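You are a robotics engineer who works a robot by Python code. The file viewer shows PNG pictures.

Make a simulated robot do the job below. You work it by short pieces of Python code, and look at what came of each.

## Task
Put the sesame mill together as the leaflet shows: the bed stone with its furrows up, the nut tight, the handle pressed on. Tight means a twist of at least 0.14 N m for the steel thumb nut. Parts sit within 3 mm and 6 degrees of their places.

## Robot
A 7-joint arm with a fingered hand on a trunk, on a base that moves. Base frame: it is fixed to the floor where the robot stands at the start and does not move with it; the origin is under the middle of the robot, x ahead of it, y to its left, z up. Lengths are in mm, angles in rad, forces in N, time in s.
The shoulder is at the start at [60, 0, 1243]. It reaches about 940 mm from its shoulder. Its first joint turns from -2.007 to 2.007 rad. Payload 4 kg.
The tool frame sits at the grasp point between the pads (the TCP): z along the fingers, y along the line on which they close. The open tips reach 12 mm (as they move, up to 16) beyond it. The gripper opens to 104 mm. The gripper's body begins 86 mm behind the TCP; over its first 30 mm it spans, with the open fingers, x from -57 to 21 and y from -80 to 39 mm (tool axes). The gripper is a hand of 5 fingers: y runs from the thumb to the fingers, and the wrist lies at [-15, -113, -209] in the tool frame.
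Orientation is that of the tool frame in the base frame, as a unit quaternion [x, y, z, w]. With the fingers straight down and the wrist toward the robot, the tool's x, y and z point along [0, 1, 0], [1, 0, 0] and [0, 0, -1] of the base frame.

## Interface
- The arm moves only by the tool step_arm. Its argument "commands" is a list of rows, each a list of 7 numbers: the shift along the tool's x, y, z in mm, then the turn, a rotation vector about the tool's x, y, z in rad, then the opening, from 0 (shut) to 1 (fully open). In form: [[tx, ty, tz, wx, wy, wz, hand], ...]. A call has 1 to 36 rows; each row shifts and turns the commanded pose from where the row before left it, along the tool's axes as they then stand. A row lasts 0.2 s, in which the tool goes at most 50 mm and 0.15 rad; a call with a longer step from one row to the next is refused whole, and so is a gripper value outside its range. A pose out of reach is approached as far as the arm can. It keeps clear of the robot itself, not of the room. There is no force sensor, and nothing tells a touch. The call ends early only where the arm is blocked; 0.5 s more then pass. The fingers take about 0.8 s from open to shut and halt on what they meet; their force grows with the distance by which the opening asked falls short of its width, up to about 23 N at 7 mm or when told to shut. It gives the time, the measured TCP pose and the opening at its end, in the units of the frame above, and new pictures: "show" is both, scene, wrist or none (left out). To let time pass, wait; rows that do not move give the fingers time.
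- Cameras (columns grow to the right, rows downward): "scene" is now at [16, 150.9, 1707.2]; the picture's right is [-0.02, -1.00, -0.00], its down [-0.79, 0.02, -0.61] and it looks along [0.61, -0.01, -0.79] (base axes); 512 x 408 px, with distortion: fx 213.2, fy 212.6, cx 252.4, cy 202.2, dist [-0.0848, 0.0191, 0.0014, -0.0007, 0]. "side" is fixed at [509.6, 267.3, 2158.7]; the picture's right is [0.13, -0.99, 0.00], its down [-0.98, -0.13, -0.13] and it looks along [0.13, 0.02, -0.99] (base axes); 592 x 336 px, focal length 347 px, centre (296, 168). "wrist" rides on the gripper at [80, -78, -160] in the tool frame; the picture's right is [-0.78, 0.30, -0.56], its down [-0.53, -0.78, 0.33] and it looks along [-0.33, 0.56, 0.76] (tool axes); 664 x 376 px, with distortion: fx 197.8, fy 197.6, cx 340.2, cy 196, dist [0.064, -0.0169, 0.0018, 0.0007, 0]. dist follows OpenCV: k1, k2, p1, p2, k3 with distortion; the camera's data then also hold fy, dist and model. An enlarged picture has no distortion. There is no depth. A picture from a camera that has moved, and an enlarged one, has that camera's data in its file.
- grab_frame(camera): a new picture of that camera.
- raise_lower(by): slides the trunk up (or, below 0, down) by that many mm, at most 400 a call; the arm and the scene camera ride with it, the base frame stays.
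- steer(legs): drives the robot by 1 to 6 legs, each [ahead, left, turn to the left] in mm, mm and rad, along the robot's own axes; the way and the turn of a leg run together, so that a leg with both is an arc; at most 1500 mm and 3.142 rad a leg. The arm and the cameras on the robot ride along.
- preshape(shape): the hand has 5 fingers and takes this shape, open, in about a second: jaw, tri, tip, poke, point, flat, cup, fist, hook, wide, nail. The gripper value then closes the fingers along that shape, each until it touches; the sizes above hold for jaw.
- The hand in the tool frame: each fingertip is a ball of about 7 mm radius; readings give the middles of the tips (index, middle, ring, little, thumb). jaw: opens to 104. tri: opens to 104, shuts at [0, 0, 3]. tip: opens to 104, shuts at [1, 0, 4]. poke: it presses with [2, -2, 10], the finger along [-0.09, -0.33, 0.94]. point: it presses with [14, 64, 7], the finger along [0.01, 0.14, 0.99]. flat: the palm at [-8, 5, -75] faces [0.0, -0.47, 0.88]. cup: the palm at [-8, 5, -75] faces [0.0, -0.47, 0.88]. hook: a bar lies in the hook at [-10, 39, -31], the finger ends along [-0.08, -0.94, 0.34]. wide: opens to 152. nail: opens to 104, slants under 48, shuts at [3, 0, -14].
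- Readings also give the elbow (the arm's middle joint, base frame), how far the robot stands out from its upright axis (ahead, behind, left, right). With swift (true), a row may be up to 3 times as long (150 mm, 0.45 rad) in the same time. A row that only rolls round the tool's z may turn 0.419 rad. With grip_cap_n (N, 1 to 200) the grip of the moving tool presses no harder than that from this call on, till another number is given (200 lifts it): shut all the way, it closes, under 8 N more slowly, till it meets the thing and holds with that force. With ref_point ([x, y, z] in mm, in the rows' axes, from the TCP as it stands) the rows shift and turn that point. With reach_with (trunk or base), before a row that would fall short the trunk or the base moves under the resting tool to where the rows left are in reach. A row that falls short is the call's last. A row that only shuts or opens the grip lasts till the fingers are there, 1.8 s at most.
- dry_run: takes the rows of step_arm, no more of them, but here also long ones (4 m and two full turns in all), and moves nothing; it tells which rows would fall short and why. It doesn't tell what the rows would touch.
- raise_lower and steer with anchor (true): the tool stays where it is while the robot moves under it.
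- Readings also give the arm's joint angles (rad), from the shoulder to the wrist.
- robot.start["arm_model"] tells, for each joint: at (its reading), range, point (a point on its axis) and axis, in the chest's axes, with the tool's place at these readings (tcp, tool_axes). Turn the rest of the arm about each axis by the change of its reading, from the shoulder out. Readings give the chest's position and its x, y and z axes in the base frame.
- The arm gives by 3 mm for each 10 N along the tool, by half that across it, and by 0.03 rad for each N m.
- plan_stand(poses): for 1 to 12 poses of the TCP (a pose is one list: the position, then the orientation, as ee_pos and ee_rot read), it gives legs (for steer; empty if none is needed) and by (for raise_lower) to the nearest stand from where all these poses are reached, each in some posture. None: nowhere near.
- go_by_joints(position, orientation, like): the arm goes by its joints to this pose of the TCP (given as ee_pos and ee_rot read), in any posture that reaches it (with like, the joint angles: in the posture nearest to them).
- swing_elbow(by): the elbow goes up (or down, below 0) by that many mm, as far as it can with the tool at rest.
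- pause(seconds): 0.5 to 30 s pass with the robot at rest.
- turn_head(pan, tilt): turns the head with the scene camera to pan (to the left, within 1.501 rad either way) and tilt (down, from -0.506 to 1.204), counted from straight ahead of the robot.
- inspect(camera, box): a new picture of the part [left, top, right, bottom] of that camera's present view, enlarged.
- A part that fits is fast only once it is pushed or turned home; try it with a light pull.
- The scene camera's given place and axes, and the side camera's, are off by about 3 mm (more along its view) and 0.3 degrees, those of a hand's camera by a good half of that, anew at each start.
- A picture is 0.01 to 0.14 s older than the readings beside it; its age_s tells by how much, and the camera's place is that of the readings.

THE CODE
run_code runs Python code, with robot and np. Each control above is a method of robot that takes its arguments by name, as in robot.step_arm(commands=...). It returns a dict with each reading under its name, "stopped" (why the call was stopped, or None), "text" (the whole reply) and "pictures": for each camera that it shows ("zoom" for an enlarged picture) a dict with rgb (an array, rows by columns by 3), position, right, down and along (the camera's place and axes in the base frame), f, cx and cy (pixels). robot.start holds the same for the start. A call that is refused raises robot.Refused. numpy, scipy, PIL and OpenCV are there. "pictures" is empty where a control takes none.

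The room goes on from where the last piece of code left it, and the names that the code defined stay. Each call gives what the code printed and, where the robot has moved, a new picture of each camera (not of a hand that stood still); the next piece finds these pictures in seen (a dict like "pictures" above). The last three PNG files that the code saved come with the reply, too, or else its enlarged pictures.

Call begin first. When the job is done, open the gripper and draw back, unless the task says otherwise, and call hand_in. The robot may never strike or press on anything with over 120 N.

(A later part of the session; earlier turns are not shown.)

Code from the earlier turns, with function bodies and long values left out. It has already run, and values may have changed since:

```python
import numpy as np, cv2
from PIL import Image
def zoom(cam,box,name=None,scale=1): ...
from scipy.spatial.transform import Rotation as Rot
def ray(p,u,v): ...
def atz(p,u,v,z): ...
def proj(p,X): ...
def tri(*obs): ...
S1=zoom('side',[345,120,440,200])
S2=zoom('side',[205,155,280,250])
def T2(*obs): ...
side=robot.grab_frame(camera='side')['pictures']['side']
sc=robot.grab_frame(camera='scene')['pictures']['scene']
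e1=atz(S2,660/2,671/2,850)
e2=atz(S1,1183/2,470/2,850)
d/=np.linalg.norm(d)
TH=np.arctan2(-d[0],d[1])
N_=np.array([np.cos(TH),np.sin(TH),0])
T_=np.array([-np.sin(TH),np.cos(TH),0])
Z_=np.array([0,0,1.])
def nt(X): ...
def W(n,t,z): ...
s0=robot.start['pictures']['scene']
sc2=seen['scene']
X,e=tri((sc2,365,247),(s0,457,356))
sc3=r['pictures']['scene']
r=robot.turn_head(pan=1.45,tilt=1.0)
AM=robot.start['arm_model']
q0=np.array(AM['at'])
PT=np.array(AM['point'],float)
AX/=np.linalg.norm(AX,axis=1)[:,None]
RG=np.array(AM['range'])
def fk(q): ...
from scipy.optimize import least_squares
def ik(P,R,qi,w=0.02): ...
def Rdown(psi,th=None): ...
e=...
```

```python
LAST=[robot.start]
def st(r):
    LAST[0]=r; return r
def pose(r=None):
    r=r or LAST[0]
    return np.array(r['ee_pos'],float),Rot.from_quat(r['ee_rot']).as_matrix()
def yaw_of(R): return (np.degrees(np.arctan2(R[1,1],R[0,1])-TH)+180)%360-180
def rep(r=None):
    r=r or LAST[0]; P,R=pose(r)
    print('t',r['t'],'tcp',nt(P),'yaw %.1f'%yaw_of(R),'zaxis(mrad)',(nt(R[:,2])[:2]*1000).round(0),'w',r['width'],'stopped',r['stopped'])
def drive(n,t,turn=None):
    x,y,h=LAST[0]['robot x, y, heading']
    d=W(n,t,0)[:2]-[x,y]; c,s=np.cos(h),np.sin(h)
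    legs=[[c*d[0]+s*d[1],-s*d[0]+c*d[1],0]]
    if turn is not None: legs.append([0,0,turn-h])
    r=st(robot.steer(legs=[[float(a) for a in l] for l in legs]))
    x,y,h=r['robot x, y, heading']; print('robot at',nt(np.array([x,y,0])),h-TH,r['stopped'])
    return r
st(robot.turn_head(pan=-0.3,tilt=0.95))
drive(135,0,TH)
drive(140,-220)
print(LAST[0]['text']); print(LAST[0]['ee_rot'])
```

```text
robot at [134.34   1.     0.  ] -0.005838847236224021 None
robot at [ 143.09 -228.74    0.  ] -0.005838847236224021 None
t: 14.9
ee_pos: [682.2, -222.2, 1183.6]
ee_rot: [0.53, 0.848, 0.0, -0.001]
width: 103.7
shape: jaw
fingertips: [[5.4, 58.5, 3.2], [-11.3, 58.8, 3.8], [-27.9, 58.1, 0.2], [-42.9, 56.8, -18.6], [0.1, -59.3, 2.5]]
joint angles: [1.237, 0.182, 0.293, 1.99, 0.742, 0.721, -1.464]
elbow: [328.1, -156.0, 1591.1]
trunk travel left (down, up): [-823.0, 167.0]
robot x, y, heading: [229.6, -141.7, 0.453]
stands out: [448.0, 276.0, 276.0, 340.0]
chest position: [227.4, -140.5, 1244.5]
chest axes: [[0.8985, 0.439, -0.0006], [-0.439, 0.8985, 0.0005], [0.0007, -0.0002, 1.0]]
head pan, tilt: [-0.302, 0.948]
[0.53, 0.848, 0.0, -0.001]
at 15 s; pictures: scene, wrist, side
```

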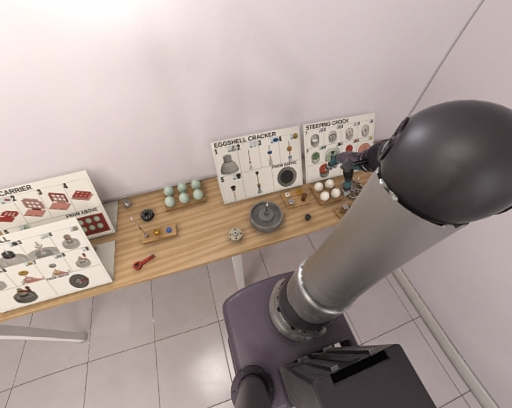

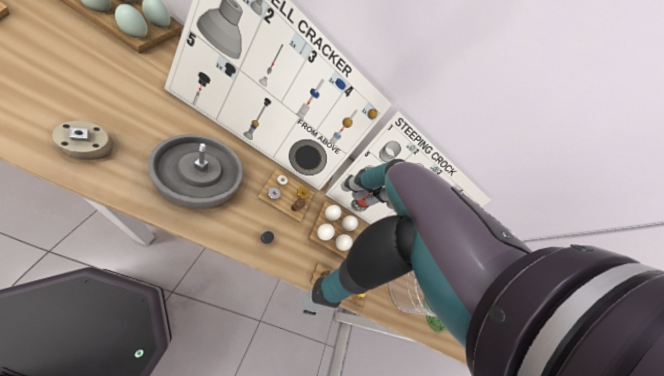

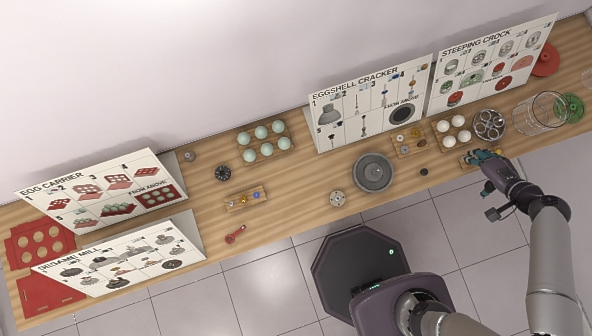

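```python
G=[1.0]
def rows_to(P0,R0,P1,R1,g,step=40,rstep=0.12,nmin=1):
    dv=Rot.from_matrix(R0.T@R1).as_rotvec(); d=P1-P0
    n=max(nmin,int(np.ceil(np.linalg.norm(d)/step-1e-9)),int(np.ceil(np.linalg.norm(dv)/rstep-1e-9)))
    rows=[]; R=R0.copy()
    for i in range(n):
        rows.append([float(a) for a in np.r_[R.T@d/n,dv/n,g]]); R=R@Rot.from_rotvec(dv/n).as_matrix()
    return rows
def do(rows,**kw):
    for i in range(0,len(rows),36):
        r=st(robot.step_arm(commands=rows[i:i+36],**kw))
        if r['stopped']: print('STOPPED',r['stopped']); break
    G[0]=rows[-1][6]
    return r
def goto(P,R=None,g=None,step=40,rstep=0.12,quiet=False,**kw):
    P0,R0=pose(); R=R0 if R is None else R
    r=do(rows_to(P0,R0,np.array(P,float),R,G[0] if g is None else g,step,rstep),**kw)
    if not quiet: rep(r)
    return r
goto(W(600,-304,1120),Rdown(70))
print(LAST[0]['text'])
for i in range(3):
    rep(do([[0,0,0,0,0,0,1]]))
```

```text
t 18.2 tcp [ 600.6  -303.73 1118.7 ] yaw 69.9 zaxis(mrad) [-4. -5.] w 103.7 stopped None
t: 18.2
ee_pos: [673.0, -6.3, 1118.7]
ee_rot: [-0.054, 0.999, -0.003, -0.001]
width: 103.7
shape: jaw
fingertips: [[5.4, 58.5, 3.2], [-11.3, 58.8, 3.8], [-27.9, 58.1, 0.2], [-42.9, 56.8, -18.6], [0.1, -59.3, 2.5]]
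joint angles: [0.899, 0.508, 0.548, 1.833, 0.473, 0.963, -1.923]
elbow: [434.0, -186.2, 1549.1]
joints allow a turn about the tool's z of: [1.222, -2.443]
trunk travel left (down, up): [-823.0, 167.0]
robot x, y, heading: [229.7, -141.9, 0.453]
stands out: [527.0, 276.0, 276.0, 276.0]
chest position: [229.6, -138.9, 1243.8]
chest axes: [[0.8985, 0.439, -0.0012], [-0.439, 0.8985, 0.0001], [0.0011, 0.0004, 1.0]]
head pan, tilt: [-0.302, 0.948]
t 18.5 tcp [ 599.88 -302.48 1120.2 ] yaw 69.9 zaxis(mrad) [-4. -5.] w 103.7 stopped None
t 18.8 tcp [ 599.88 -302.48 1120.2 ] yaw 69.9 zaxis(mrad) [-4. -5.] w 103.7 stopped None
t 19.1 tcp [ 599.88 -302.48 1120.2 ] yaw 69.9 zaxis(mrad) [-4. -5.] w 103.7 stopped None
at 19 s; pictures: scene, wrist, side
```

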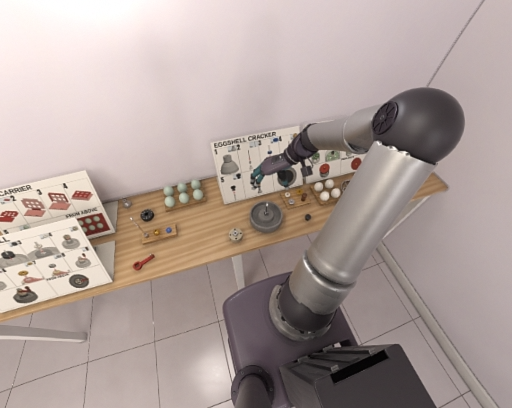

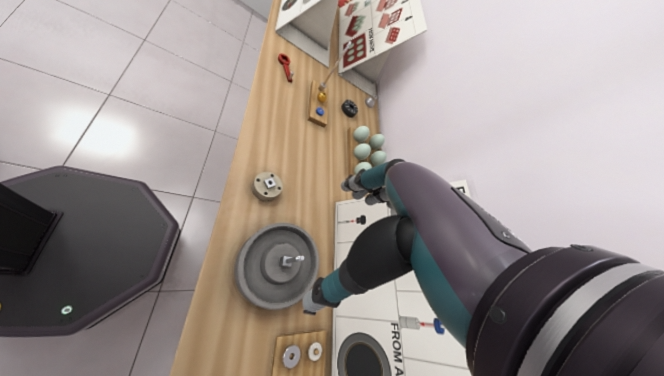

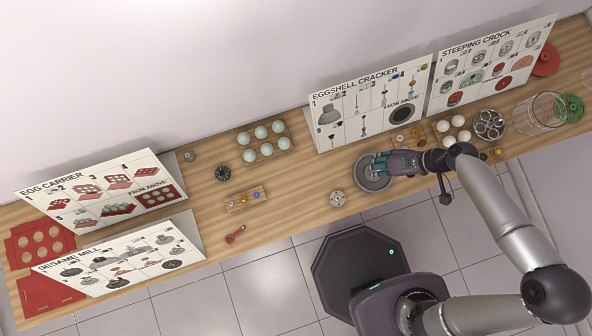

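```python
def montage(ims,name,cols=None,h=None):
    ims=[Image.fromarray(i) if isinstance(i,np.ndarray) else i for i in ims]
    if h: ims=[i.resize((int(i.width*h/i.height),h),Image.LANCZOS) for i in ims]
    cols=cols or len(ims); w=max(i.width for i in ims); hh=max(i.height for i in ims)
    M=Image.new('RGB',(w*cols,hh*((len(ims)+cols-1)//cols)))
    for k,i in enumerate(ims): M.paste(i,((k%cols)*w,(k//cols)*hh))
    M.save(name)
def look(cam,X,half,name=None,scale=1):
    p=robot.grab_frame(camera=cam)['pictures'][cam]
    u,v=proj(p,X); H,Wd=p['rgb'].shape[:2]
    dist=(np.array(X)-p['position'])@p['along']
    hy=half*p['f']/dist; hx=hy*Wd/H
    box=[max(0,round(u-hx)),max(0,round(v-hy)),min(Wd,round(u+hx)),min(H,round(v+hy))]
    return zoom(cam,box,name,scale)
for nme,shape in zip('abc',['tri','tip','nail']):
    st(robot.preshape(shape=shape)); ims=[];ims2=[]
    for g in (0.7,0.5,0.3,0.2):
        r=do([[0,0,0,0,0,0,g]]); print(shape,g,r['width'],r['fingertips'])
        if g in(0.7,0.3):
            P,R=pose()
            ims.append(look('scene',P+[0,0,30],85)['rgb']); ims.append(look('wrist',P,70)['rgb'])
    montage(ims,nme+'.png',2,400)
```

```text
tri 0.7 72.8 [[8.6, 43.2, 4.4], [-9.0, 42.9, 3.8], [-24.9, -7.5, -54.7], [-36.3, -7.7, -62.5], [-0.1, -43.9, 3.5]]
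tri 0.5 51.3 [[8.2, 33.1, 4.2], [-8.3, 32.7, 3.8], [-24.9, -7.5, -54.7], [-36.3, -7.7, -62.5], [0.3, -33.4, 2.9]]
tri 0.3 29.9 [[8.6, 22.5, 3.7], [-9.1, 21.6, 4.4], [-24.9, -7.5, -54.7], [-36.3, -7.7, -62.5], [-0.5, -23.3, 2.8]]
tri 0.2 23.3 [[8.8, 17.4, 4.4], [-9.1, 18.5, 3.5], [-24.9, -7.5, -54.7], [-36.9, -7.4, -61.6], [0.0, -17.1, 1.4]]
tip 0.7 73.1 [[-0.1, 42.6, 4.1], [-9.1, -3.9, -46.5], [-24.8, -7.1, -54.6], [-35.9, -7.6, -62.4], [-0.5, -44.2, 2.7]]
tip 0.5 50.6 [[0.7, 31.5, 4.1], [-9.1, -3.9, -46.5], [-24.8, -7.1, -54.6], [-35.9, -7.6, -62.4], [-0.6, -32.9, 2.5]]
tip 0.3 27.3 [[0.1, 21.2, 4.2], [-9.1, -3.9, -46.5], [-24.8, -7.1, -54.6], [-35.9, -7.6, -62.4], [0.5, -23.2, 2.6]]
tip 0.2 17.8 [[1.6, 16.8, 4.3], [-9.1, -3.9, -46.5], [-25.1, -7.2, -56.2], [-37.1, -8.2, -62.2], [-0.3, -17.6, 2.6]]
nail 0.7 74.3 [[0.1, 42.5, 4.4], [-9.1, -3.9, -46.5], [-24.0, -7.5, -55.7], [-35.0, -8.6, -62.1], [1.0, -43.5, 3.4]]
nail 0.5 52.0 [[0.0, 32.9, -11.0], [-9.1, -3.9, -46.5], [-24.0, -7.5, -55.7], [-36.9, -8.2, -62.4], [-0.2, -33.6, -11.9]]
nail 0.3 30.5 [[2.6, 22.6, -12.2], [-9.1, -3.9, -46.5], [-24.0, -7.5, -55.7], [-36.9, -8.2, -62.4], [1.5, -23.6, -15.0]]
nail 0.2 20.1 [[3.4, 18.4, -13.3], [-9.1, -3.9, -46.5], [-24.0, -7.5, -55.7], [-35.5, -8.7, -62.5], [3.4, -18.4, -14.9]]
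at 38 s; pictures: scene, wrist, side, a.png, b.png, c.png
```

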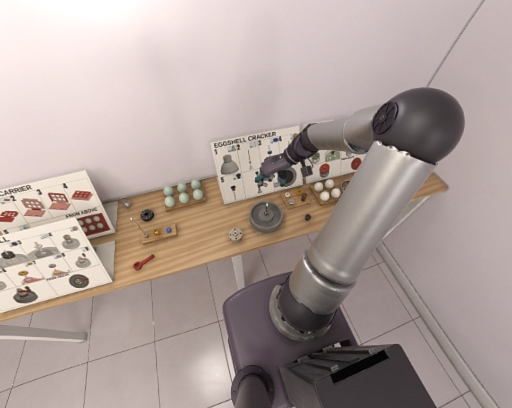

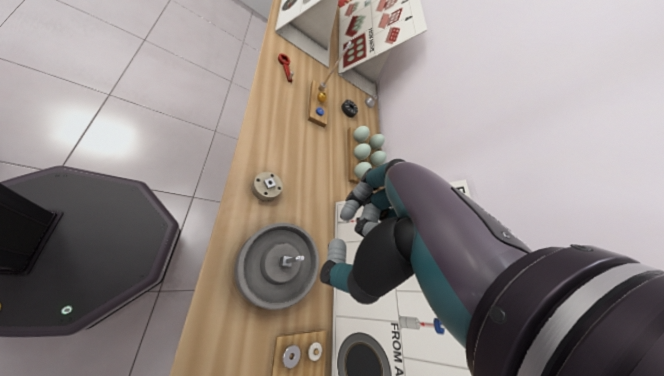

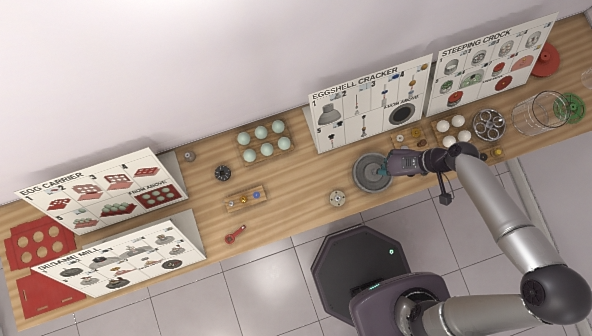

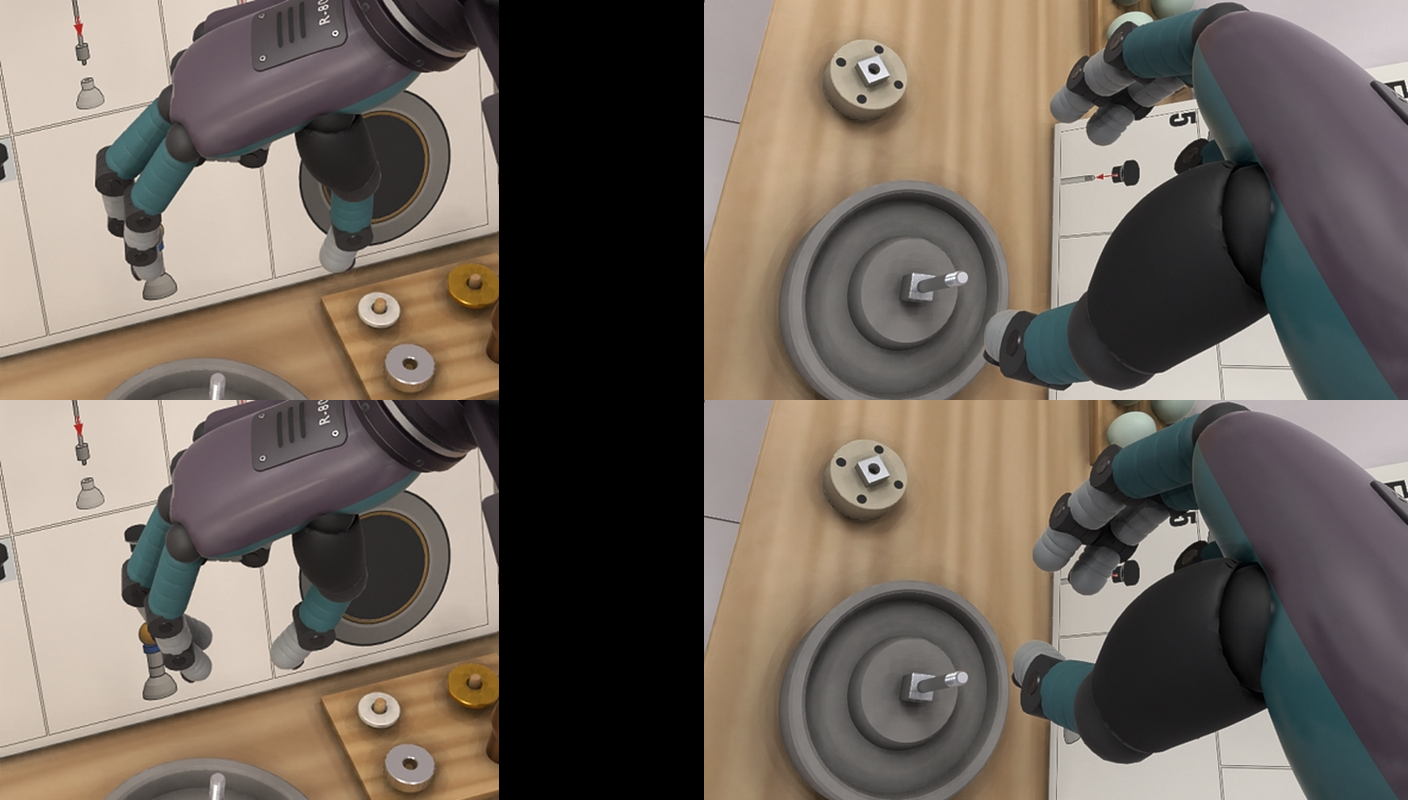

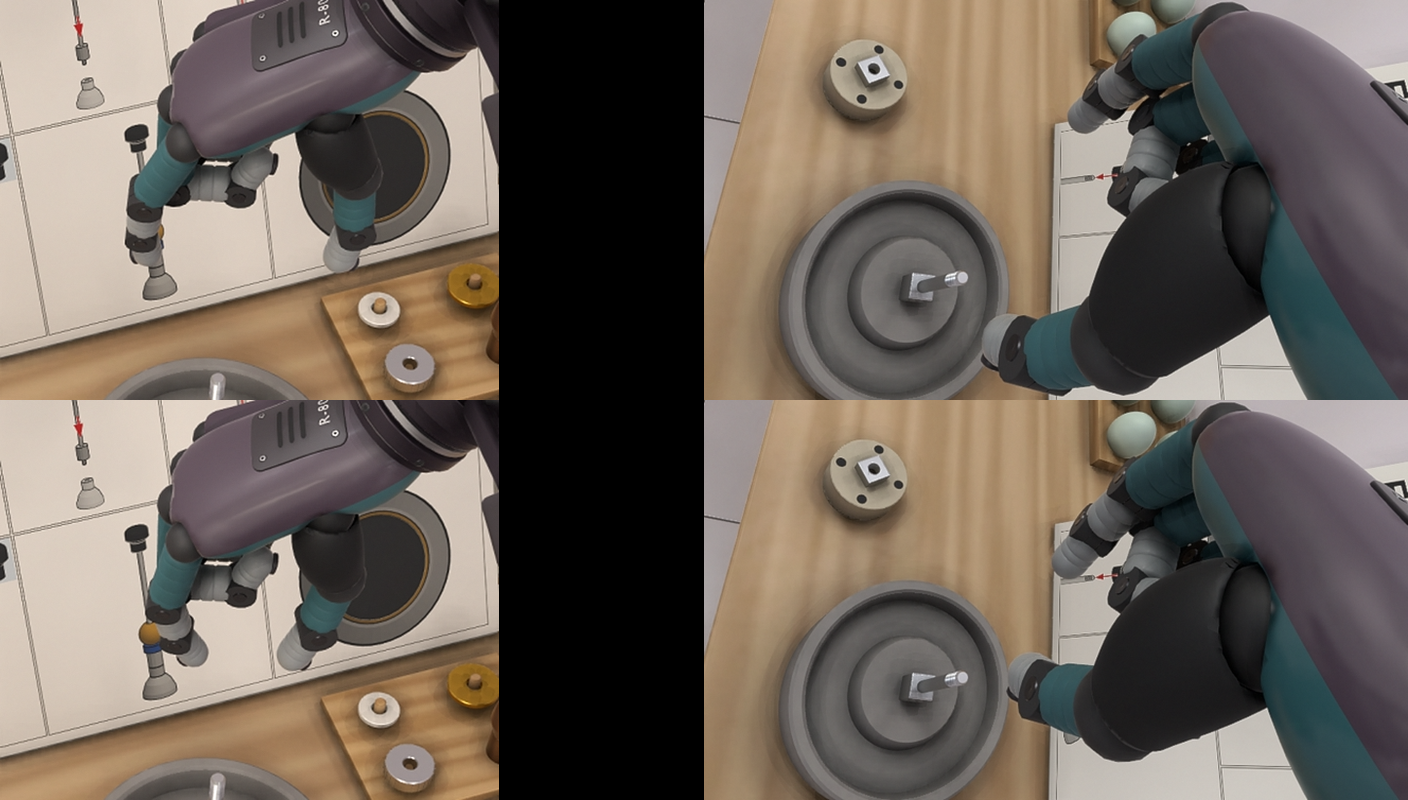

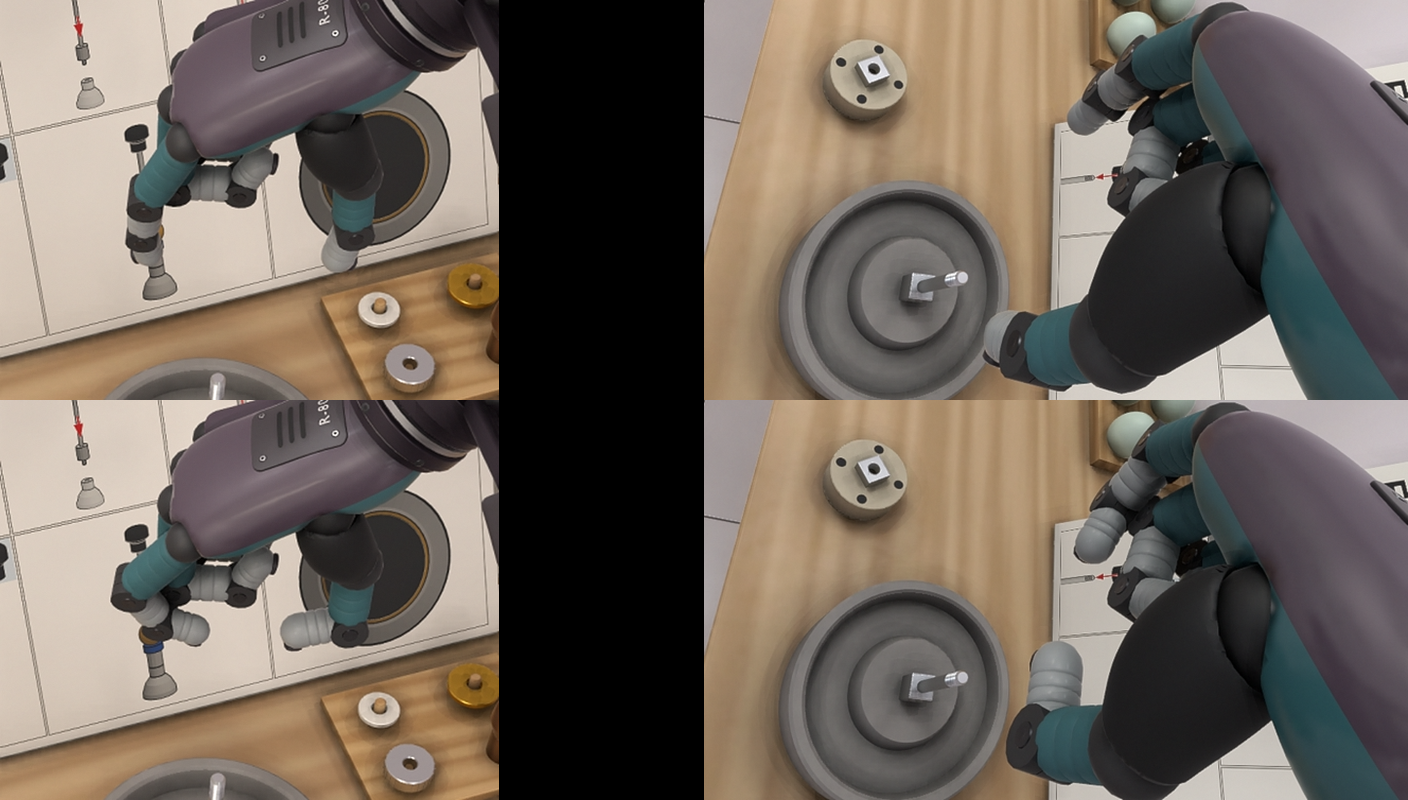

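```python
st(robot.preshape(shape='tri')); G[0]=1.0
def settle(n=2): return do([[0,0,0,0,0,0,G[0]]]*n)
CMD=[W(600,-304,1120),Rdown(70)]
def cgo(P=None,R=None,g=None,step=40,rstep=0.12,quiet=False,n0=2,**kw):
    """move the tracked commanded pose"""
    P=CMD[0] if P is None else np.array(P,float); R=CMD[1] if R is None else R
    g=G[0] if g is None else g
    rows=rows_to(CMD[0],CMD[1],P,R,g,step,rstep)+[[0,0,0,0,0,0,g]]*n0
    r=do(rows,**kw); CMD[0]=P.copy(); CMD[1]=R.copy()
    if not quiet:
        Pm,Rm=pose(r); print('t',r['t'],'tcp',nt(Pm),'err',nt(Pm-P),'roterr mrad',(1000*nt(Rot.from_matrix(Rm@R.T).as_rotvec())).round(0),'w',r['width'],r['stopped'] or '')
    return r
def inview(cam,X,m=25):
    p=robot.grab_frame(camera=cam)['pictures'][cam]; u,v=proj(p,X); H,Wd=p['rgb'].shape[:2]
    return m<u<Wd-m and m<v<H-m and (X-p['position'])@p['along']>0
TG=dict(mill=W(625,-304,945),runner=W(579,-150,880),board=W(692,-483,875))
HF=dict(mill=50,runner=35,board=60)
SV=[]
def survey(tg=TG,hf=HF):
    d={'r':{k:v for k,v in LAST[0].items() if k not in('pictures','text')}}
    d['full']=robot.grab_frame(camera='wrist')['pictures']['wrist']
    for k,X in tg.items():
        if inview('wrist',X): d[k]=look('wrist',X,hf[k])
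    SV.append(d); return d
for n,t,z,y in [(600,-304,1030,70),(560,-330,1010,20),(600,-400,1020,70),(600,-380,1030,115),(590,-230,1020,150),(570,-160,960,110),(570,-160,960,40),(570,-160,960,-10)]:
    cgo(W(n,t,z),Rdown(y)); survey()
montage([d['mill']['rgb'] for d in SV if 'mill' in d],'a.png',3,282)
montage([d['runner']['rgb'] for d in SV if 'runner' in d],'b.png',3,282)
montage([d['board']['rgb'] for d in SV if 'board' in d],'c.png',3,282)
print([[k for k in d if k in TG] for d in SV])
```

```text
t 39.9 tcp [ 598.49 -303.02 1029.7 ] err [-1.51  0.98 -0.3 ] roterr mrad [-3.  3. -2.] w 102.6 
t 42.2 tcp [ 559.18 -330.22 1008.3 ] err [-0.82 -0.22 -1.7 ] roterr mrad [-1.  1.  2.] w 102.6 
t 44.9 tcp [ 598.39 -401.68 1019.5 ] err [-1.61 -1.68 -0.5 ] roterr mrad [1. 2. 2.] w 102.6 
t 46.9 tcp [ 598.82 -379.36 1028.9 ] err [-1.18  0.64 -1.1 ] roterr mrad [-6. -2.  3.] w 102.6 
t 49.2 tcp [ 588.39 -229.1  1018.9 ] err [-1.61  0.9  -1.1 ] roterr mrad [-5. -4.  3.] w 102.6 
t 51.1 tcp [ 569.49 -158.08  957.1 ] err [-0.51  1.92 -2.9 ] roterr mrad [-6.  0.  2.] w 102.6 
t 54.0 tcp [ 569.72 -159.65  958.1 ] err [-0.28  0.35 -1.9 ] roterr mrad [-3.  2.  7.] w 102.6 
t 56.3 tcp [ 569.54 -159.11  957.7 ] err [-0.46  0.89 -2.3 ] roterr mrad [-4. -2.  4.] w 102.6 
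[['mill', 'runner'], ['mill', 'runner', 'board'], ['mill', 'runner', 'board'], ['mill', 'runner'], ['mill', 'runner'], ['runner'], ['mill', 'runner'], ['mill', 'runner', 'board']]
at 56 s; pictures: scene, wrist, side, a.png, b.png, c.png
```

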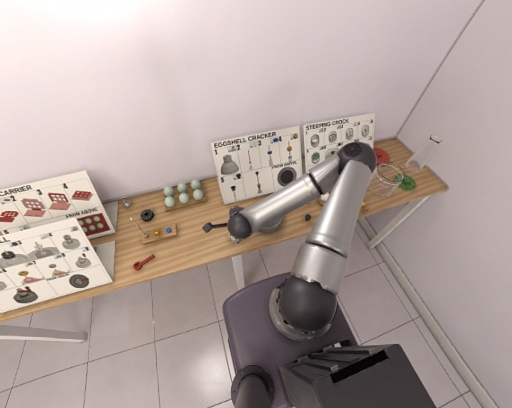

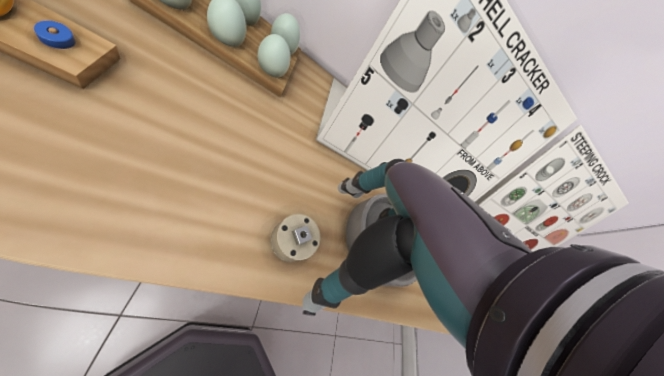

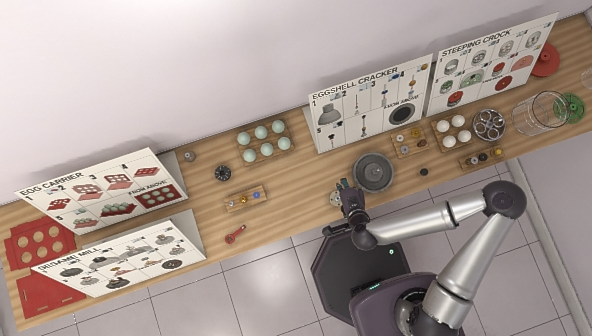

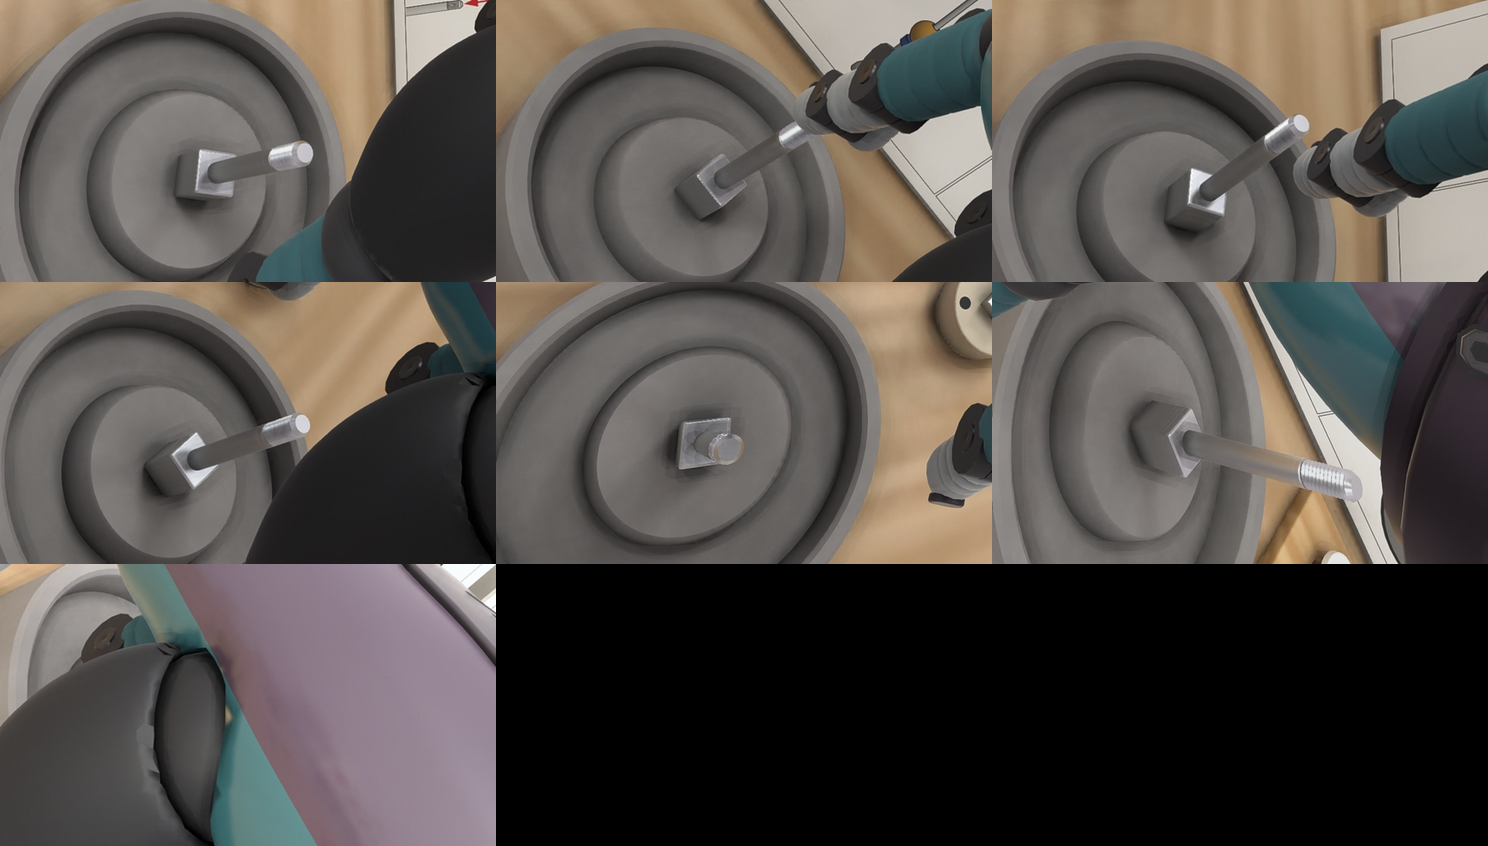

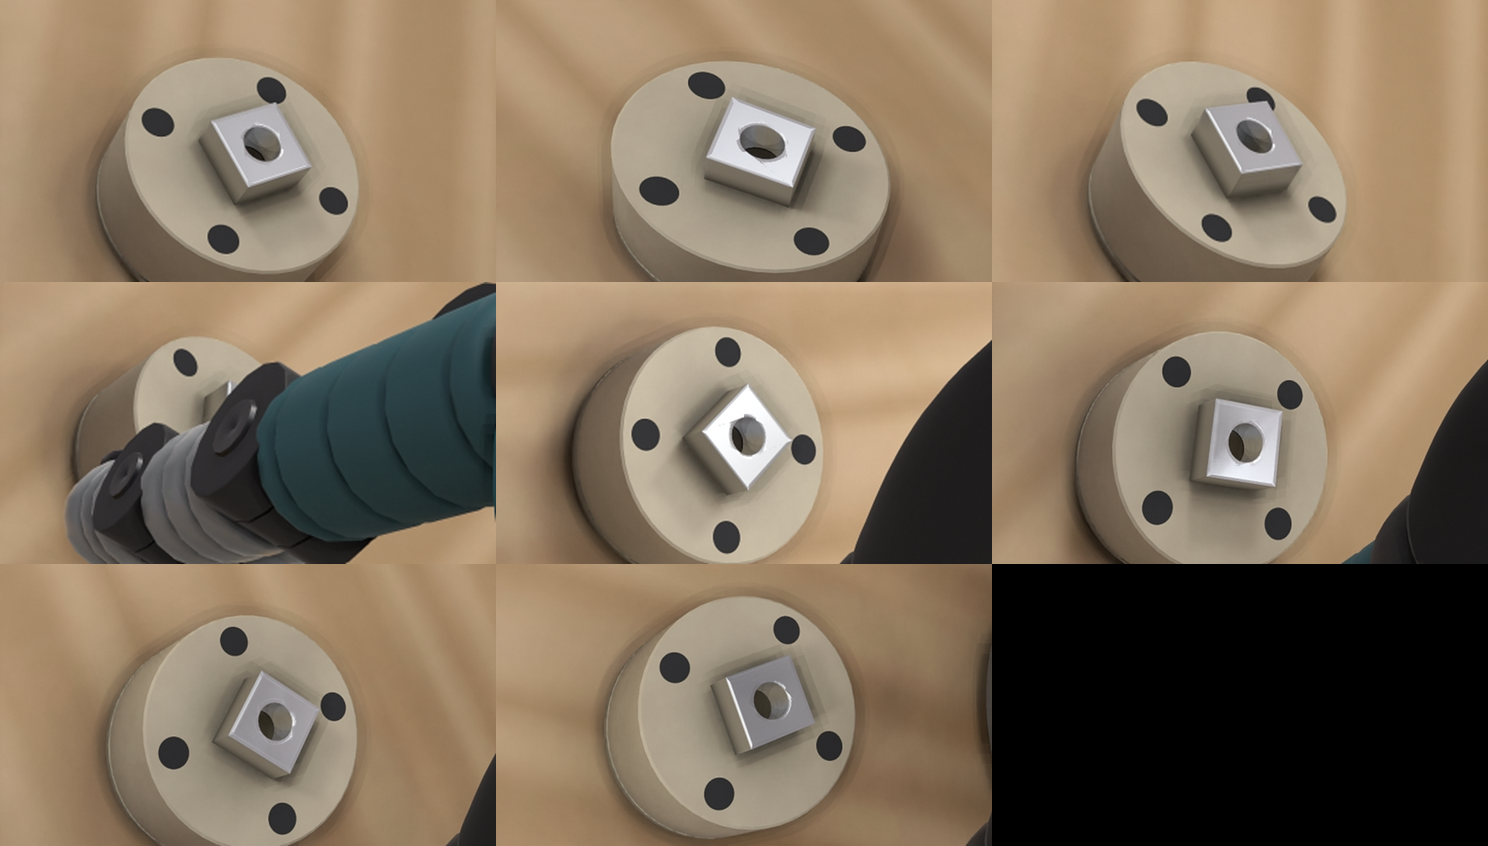

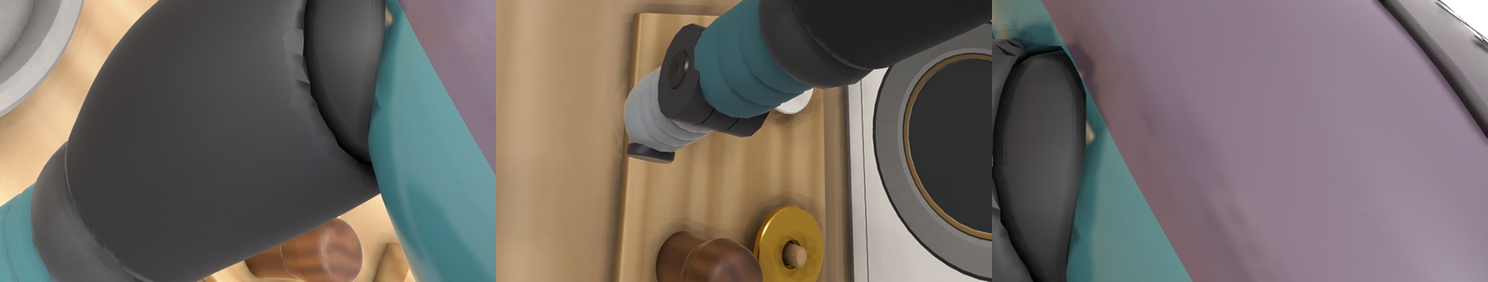

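```python
def blob_near(p,X,rad_mm=7,thr=75):
    u,v=proj(p,X); d=(X-p['position'])@p['along']; s=p['f']/d
    g=p['rgb'].astype(float).mean(2)
    m=(g<thr).astype(np.uint8); n,lab,stt,cen=cv2.connectedComponentsWithStats(m)
    best=None
    for i in range(1,n):
        a=stt[i,4]/s**2
        if 10<a<45 and np.hypot(*(cen[i]-[u,v]))<rad_mm*s:
            cn=max(cv2.findContours((lab==i).astype(np.uint8),0,1)[0],key=len)
            e=cv2.fitEllipse(cn); ratio=cv2.contourArea(cn)/(np.pi*e[1][0]*e[1][1]/4)
            best=(cen[i],a,ratio)
    return best
D0=np.array([[606.42,128.63,879],[592.15,100.55,879],[563.74,114.88,879],[578.23,143.38,879]])
obs=[]
for i,d in enumerate(SV):
    for j in range(4):
        b=blob_near(d['runner'],D0[j])
        if b: obs.append((i,j,*b[0])); print(i,j,b[0],round(b[1],1),round(b[2],3))
for d in SV:
    P,R=pose(d['r']); p=d['full']
    print(R.T@(p['position']-P),R.T@p['along'],R.T@p['right'], d['r']['elbow'])
```

```text
0 0 [446.07 268.12] 36.0 0.999
0 1 [298.6 319.4] 38.6 0.999
0 2 [210.92 163.25] 38.2 0.998
0 3 [362.82 120.54] 35.5 0.997
1 0 [472.42 185.42] 41.6 0.999
2 0 [441.64 279.74] 31.3 0.999
2 1 [300.41 304.33] 33.5 0.998
2 2 [213.79 150.19] 33.4 0.998
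2 3 [358.15 128.61] 19.5 0.749
3 2 [247.63 107.44] 28.5 0.997
4 0 [308.09 340.76] 38.7 0.999
4 1 [199.87 203.59] 39.1 0.998
4 2 [310.02  93.34] 36.6 0.999
4 3 [411.18 223.46] 35.8 0.998
5 0 [382.48 322.79] 41.3 0.998
5 2 [246.56 119.79] 41.7 0.998
5 3 [398.25 150.39] 38.8 0.999
6 0 [445.59 190.28] 37.6 0.998
6 1 [377.51 339.95] 40.6 0.999
6 2 [232.11 252.1 ] 42.5 0.999
6 3 [312.72 103.05] 39.2 0.998
7 0 [388.52  87.99] 37.5 0.998
7 1 [445.76 242.73] 38.8 0.999
7 2 [298.28 306.89] 41.6 0.999
7 3 [238.82 138.2 ] 40.8 0.999
[  79.59  -77.43 -159.82] [-0.33  0.56  0.76] [-0.78  0.3  -0.56] [490.8, -209.9, 1507.8]
[  78.04  -77.44 -159.91] [-0.34  0.56  0.76] [-0.78  0.3  -0.56] [436.2, -298.2, 1495.1]
[  79.91  -77.67 -159.85] [-0.34  0.55  0.76] [-0.77  0.29 -0.56] [501.9, -234.8, 1484.4]
[  80.35  -80.04 -159.34] [-0.33  0.56  0.76] [-0.78  0.29 -0.56] [538.2, -209.5, 1460.0]
[  79.48  -79.69 -160.44] [-0.33  0.56  0.76] [-0.78  0.3  -0.56] [554.7, -125.0, 1459.2]
[  80.69  -79.4  -159.77] [-0.33  0.56  0.76] [-0.78  0.3  -0.56] [563.0, -134.7, 1449.1]
[  79.48  -78.17 -159.36] [-0.33  0.56  0.76] [-0.78  0.29 -0.56] [554.9, -244.0, 1416.7]
[  79.76  -76.89 -159.04] [-0.34  0.55  0.76] [-0.78  0.29 -0.56] [601.1, -213.1, 1340.5]
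at 56 s; pictures: none, as the robot has not moved
```

```python
obs=[o for o in obs if not(o[0]==2 and o[1]==3) and o[0] not in(1,3)]
def corr(p,c):
    Rc=np.stack([p['right'],p['down'],p['along']],1)
    u,_,vt=np.linalg.svd(Rc); Rc=u@vt
    R2=Rc@Rot.from_rotvec(c[3:6]).as_matrix()
    q=dict(p); q['position']=np.array(p['position'])+Rc@c[:3]; q['right'],q['down'],q['along']=R2.T
    return q
def resid(x,prior=True):
    c=x[:6]; D=x[6:].reshape(4,3); out=[]
    for i,j,u,v in obs:
        p=corr(SV[i]['runner'],c); s=p['f']/((D[j]-p['position'])@p['along'])
        out+=list((proj(p,D[j])-[u,v])/s)
    if prior: out+=list(c[:3]/1.7*0.5)+list(c[3:]/0.003*0.5)
    return np.array(out)
s=least_squares(resid,np.r_[np.zeros(6),D0.ravel()],x_scale=np.r_[1,1,1,.003,.003,.003,np.ones(12)])
print(s.x[:3],s.x[3:6]*1000); D=s.x[6:].reshape(4,3); print(D,nt(D.mean(0)))
rr=resid(s.x,False).reshape(-1,2)
for o,r_ in zip(obs,rr): print(o[:2],r_)
s2=least_squares(lambda x:resid(np.r_[np.zeros(6),x],False),D0.ravel()); print(np.std(s2.fun),np.std(rr),s2.x.reshape(4,3))
for k in range(3):
    p=robot.grab_frame(camera='wrist'); print(p['pictures']['wrist']['position'],p['pictures']['wrist']['along']*1000,p.get('ee_pos'))
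for k in range(3):
    r=st(robot.pause(seconds=0.5)); p=robot.grab_frame(camera='wrist'); print(r['ee_pos'],r['ee_rot'],p['pictures']['wrist']['position'],p['pictures']['wrist']['along']*1000)
print(SV[-1]['r']['ee_pos'],SV[-1]['full']['position'],SV[-1]['runner']['position'])
```

```text
[ 1.15 -1.    1.29] [ 0.94 -1.54 -0.24]
[[610.53 126.02 879.53]
 [596.4   97.53 879.57]
 [567.9  111.61 879.68]
 [581.97 140.06 879.93]] [ 580.88 -154.44  879.68]
(0, 0) [-0.32  0.55]
(0, 1) [-0.21  0.55]
(0, 2) [-0.2   0.52]
(0, 3) [-0.22  0.42]
(2, 0) [ 0.2  -0.43]
(2, 1) [ 0.28 -0.42]
(2, 2) [ 0.27 -0.35]
(4, 0) [-0.24  0.04]
(4, 1) [-0.21  0.08]
(4, 2) [-0.2   0.04]
(4, 3) [-0.08 -0.08]
(5, 0) [0.15 0.09]
(5, 2) [0.08 0.05]
(5, 3) [ 0.29 -0.03]
(6, 0) [-0.09 -0.6 ]
(6, 1) [-0.1  -0.62]
(6, 2) [-0.08 -0.59]
(6, 3) [ 0.01 -0.62]
(7, 0) [0.18 0.27]
(7, 1) [0.2  0.35]
(7, 2) [0.16 0.39]
(7, 3) [0.24 0.3 ]
0.6945321362594978 0.3148805324746053 [[610.98 125.76 877.37]
 [596.45  97.06 877.48]
 [567.89 111.32 877.39]
 [582.31 140.14 877.11]]
[ 484.2  164.6 1116.3] [ 629.2 -166.1 -759.4] None
[ 484.2  164.6 1116.3] [ 629.2 -166.1 -759.4] None
[ 484.2  164.6 1116.3] [ 629.2 -166.1 -759.4] None
[581.2, 109.6, 957.7] [0.598, 0.801, -0.001, 0.001] [ 484.3  164.6 1116.5] [ 629.1 -165.7 -759.5]
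[581.2, 109.6, 957.7] [0.598, 0.801, -0.001, 0.001] [ 484.2  164.6 1116.4] [ 629.1 -165.7 -759.5]
[581.2, 109.6, 957.7] [0.598, 0.801, -0.001, 0.001] [ 484.2  164.6 1116.4] [ 629.1 -165.7 -759.5]
[581.1, 109.6, 957.7] [ 484.2  164.6 1116.3] [ 484.2  164.6 1116.3]
at 58 s; pictures: scene, wrist, side
```

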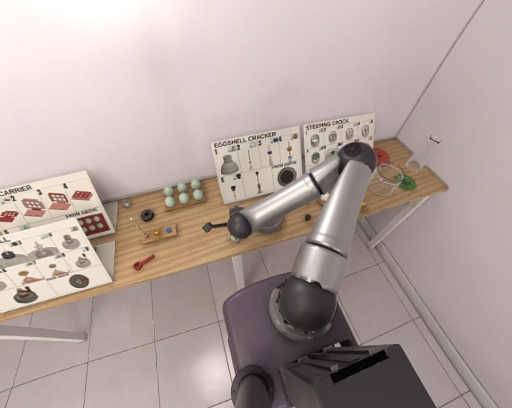

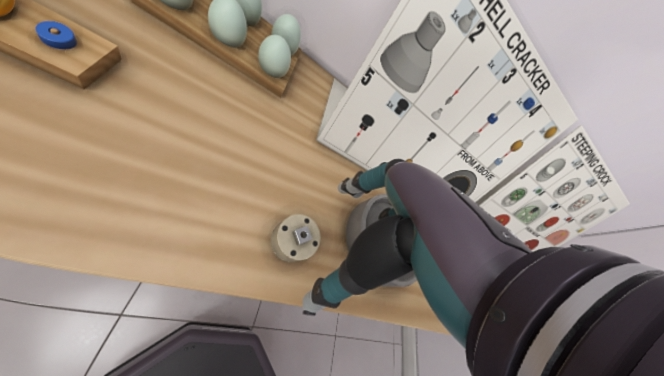

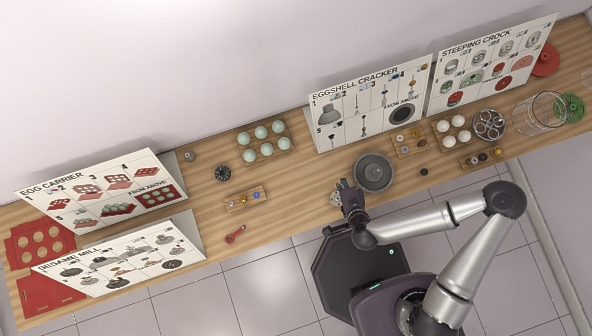

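```python
WC=s.x[:6].copy()
def cw(p): return corr(p,WC)
def crop(p,X,half,out=480,grid=True,marks=None):
    """crop around X; returns image and mapping"""
    u,v=proj(p,X); s=p['f']/((X-p['position'])@p['along']); k=out/(2*half*s)
    M=np.array([[k,0,out/2-k*u],[0,k,out/2-k*v]])
    im=cv2.warpAffine(p['rgb'],M,(out,out),flags=cv2.INTER_CUBIC)
    if marks:
        for pts,col in marks:
            uv=np.atleast_2d(proj(p,pts))*k+M[:,2]
            for a in uv: cv2.circle(im,(int(round(a[0]*16)),int(round(a[1]*16))),16,col,-1,cv2.LINE_AA,4)
    return im,(lambda a,b:((a-M[0,2])/k,(b-M[1,2])/k))
def circ(C,r,n=36,R=None):
    a=np.linspace(0,2*np.pi,n,endpoint=False); L=np.stack([r*np.cos(a),r*np.sin(a),0*a],1)
    return C+(L if R is None else L@R.T)
def sq(C,side,yaw,n=8,R=None):
    a=np.radians(yaw)+(TH if R is None else 0); e1=np.array([np.cos(a),np.sin(a),0]); e2=np.array([-np.sin(a),np.cos(a),0]); h=side/2
    L=np.array([sx*h*e1+t*h*e2 for sx in(-1,1) for t in np.linspace(-1,1,n)]+[sx*h*e2+t*h*e1 for sx in(-1,1) for t in np.linspace(-1,1,n)])
    return C+(L if R is None else L@R.T)
MV=[cw(SV[i]['mill']) for i in (0,1,2,3,4,6)]
cr=[crop(p,W(627,-308,978),14,400) for p in MV]; montage([c[0] for c in cr],'a.png',3)
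cr2=[crop(p,W(627,-308,912),20,400) for p in MV]; montage([c[0] for c in cr2],'b.png',3)
```

```text
at 58 s; pictures: a.png, b.png
```

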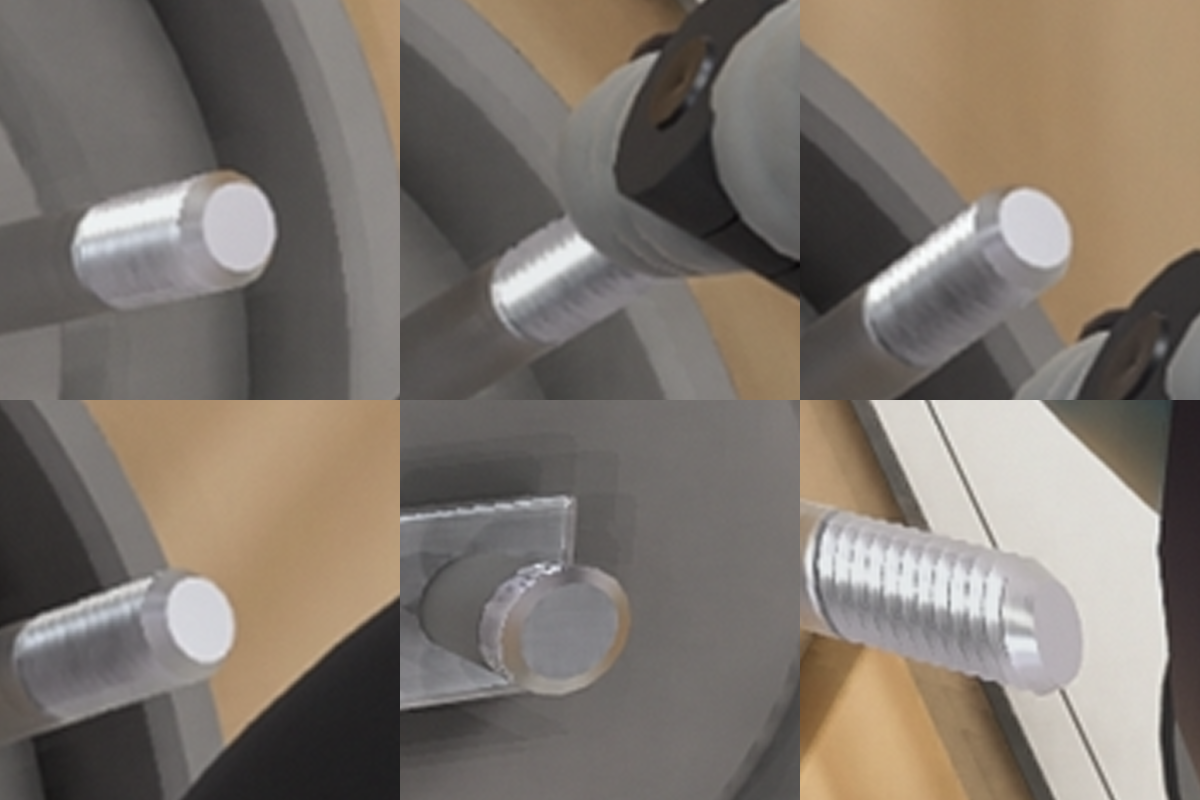

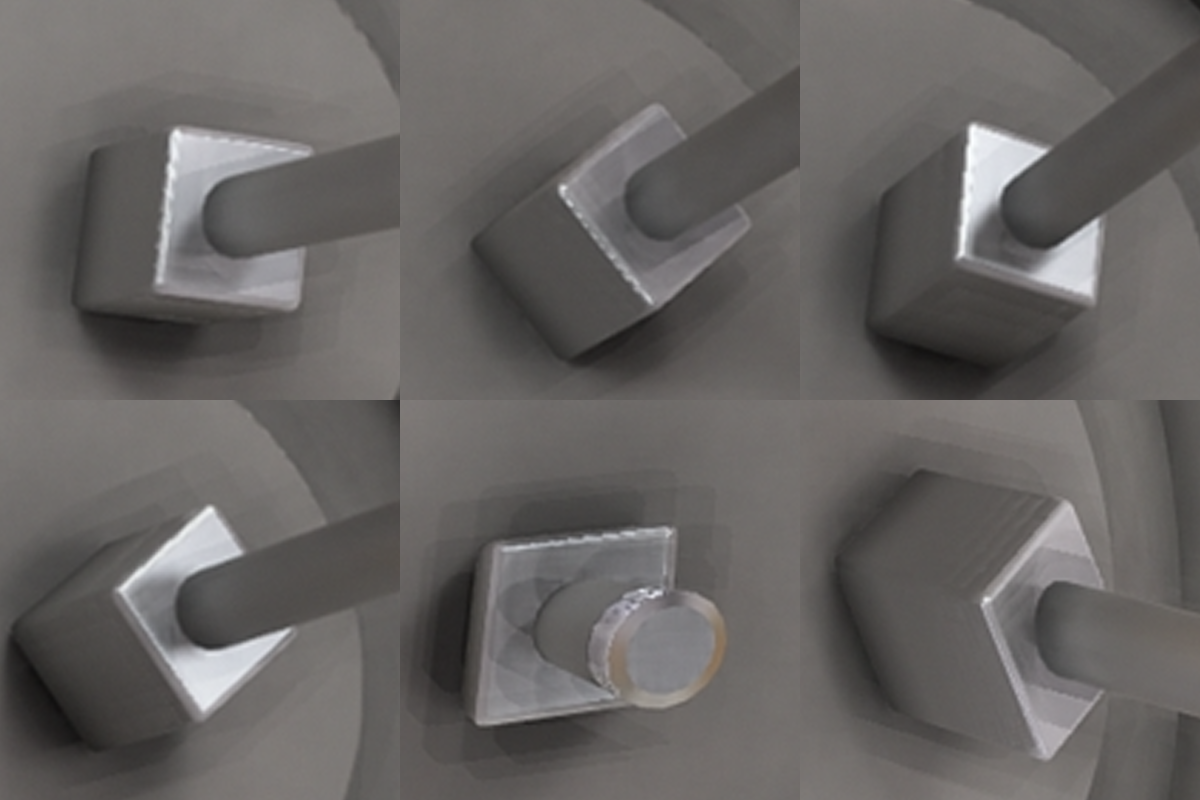

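```python
def mo(cr,views,pts,S=400,cols=3):
    o=[]
    for (a,b) in pts:
        k=int(a//S)+cols*int(b//S); o.append((views[k],*cr[k][1](a%S,b%S)))
    return o
X,e=tri(*mo(cr,MV,[(239,227),(1035,229),(200,620),(569,632),(1058,636)])); print(nt(X),e); SP=X
# corners of square top (outer), associate automatically
pts=[(173,126),(313,146),(153,293),(300,307),(656,102),(557,186),(650,308),(751,224),(971,121),(956,261),(1095,307),(211,505),(114,592),(198,722),(675,526),(496,541),(476,726),(1066,499),(979,602),(1042,759)]
o=mo(cr2,MV,pts)
def fsq(x):
    a=np.radians(x[4])+TH+np.pi/4+np.arange(4)*np.pi/2
    C=np.stack([x[0]+x[3]/2**.5*np.cos(a),x[1]+x[3]/2**.5*np.sin(a),x[2]+0*a],1); out=[]
    for p,u,v in o:
        s=p['f']/((C[0]-p['position'])@p['along']); d=(proj(p,C)-[u,v])/s; out+=list(d[np.argmin(np.linalg.norm(d,axis=1))])
    return np.array(out)
s=least_squares(fsq,[SP[0],SP[1],917,16,-10]); print(nt(s.x[:3]),s.x[3:],np.std(s.fun)); SQ=s.x.copy()
pts=[(91,150),(73,305),(470,243),(567,362),(880,200),(866,326),(12,634),(95,750),(918,470),(836,560),(888,716)]
o=mo(cr2,MV,pts); s=least_squares(fsq,[SP[0],SP[1],900,16,-10]); print(nt(s.x[:3]),s.x[3:],np.std(s.fun))
ims=[]
for p in MV:
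    C=lambda z:np.array([SP[0],SP[1],z])
    ims.append(crop(p,C(935),50,500,marks=[(circ(SP,3,16),(255,0,0)),(circ(C(SP[2]-2),4,16),(0,255,0)),(circ(C(SP[2]-16),4,16),(0,255,0)),(circ(C(SQ[2]),4,16),(0,255,0)),(sq(SQ[:3],SQ[3],SQ[4]),(255,0,0)),(circ(C(s.x[2]),35,60),(255,255,0))])[0])
montage(ims,'a.png',3)
```

```text
[ 628.23 -310.47  980.33] [0.7, 0.49, 0.97, 0.46, 0.29]
[ 628.21 -310.67  916.89] [15.48 -2.38] 0.5573800908856388
[ 628.19 -311.02  896.79] [15.08 -3.08] 0.61529535300599
at 58 s; pictures: a.png
```

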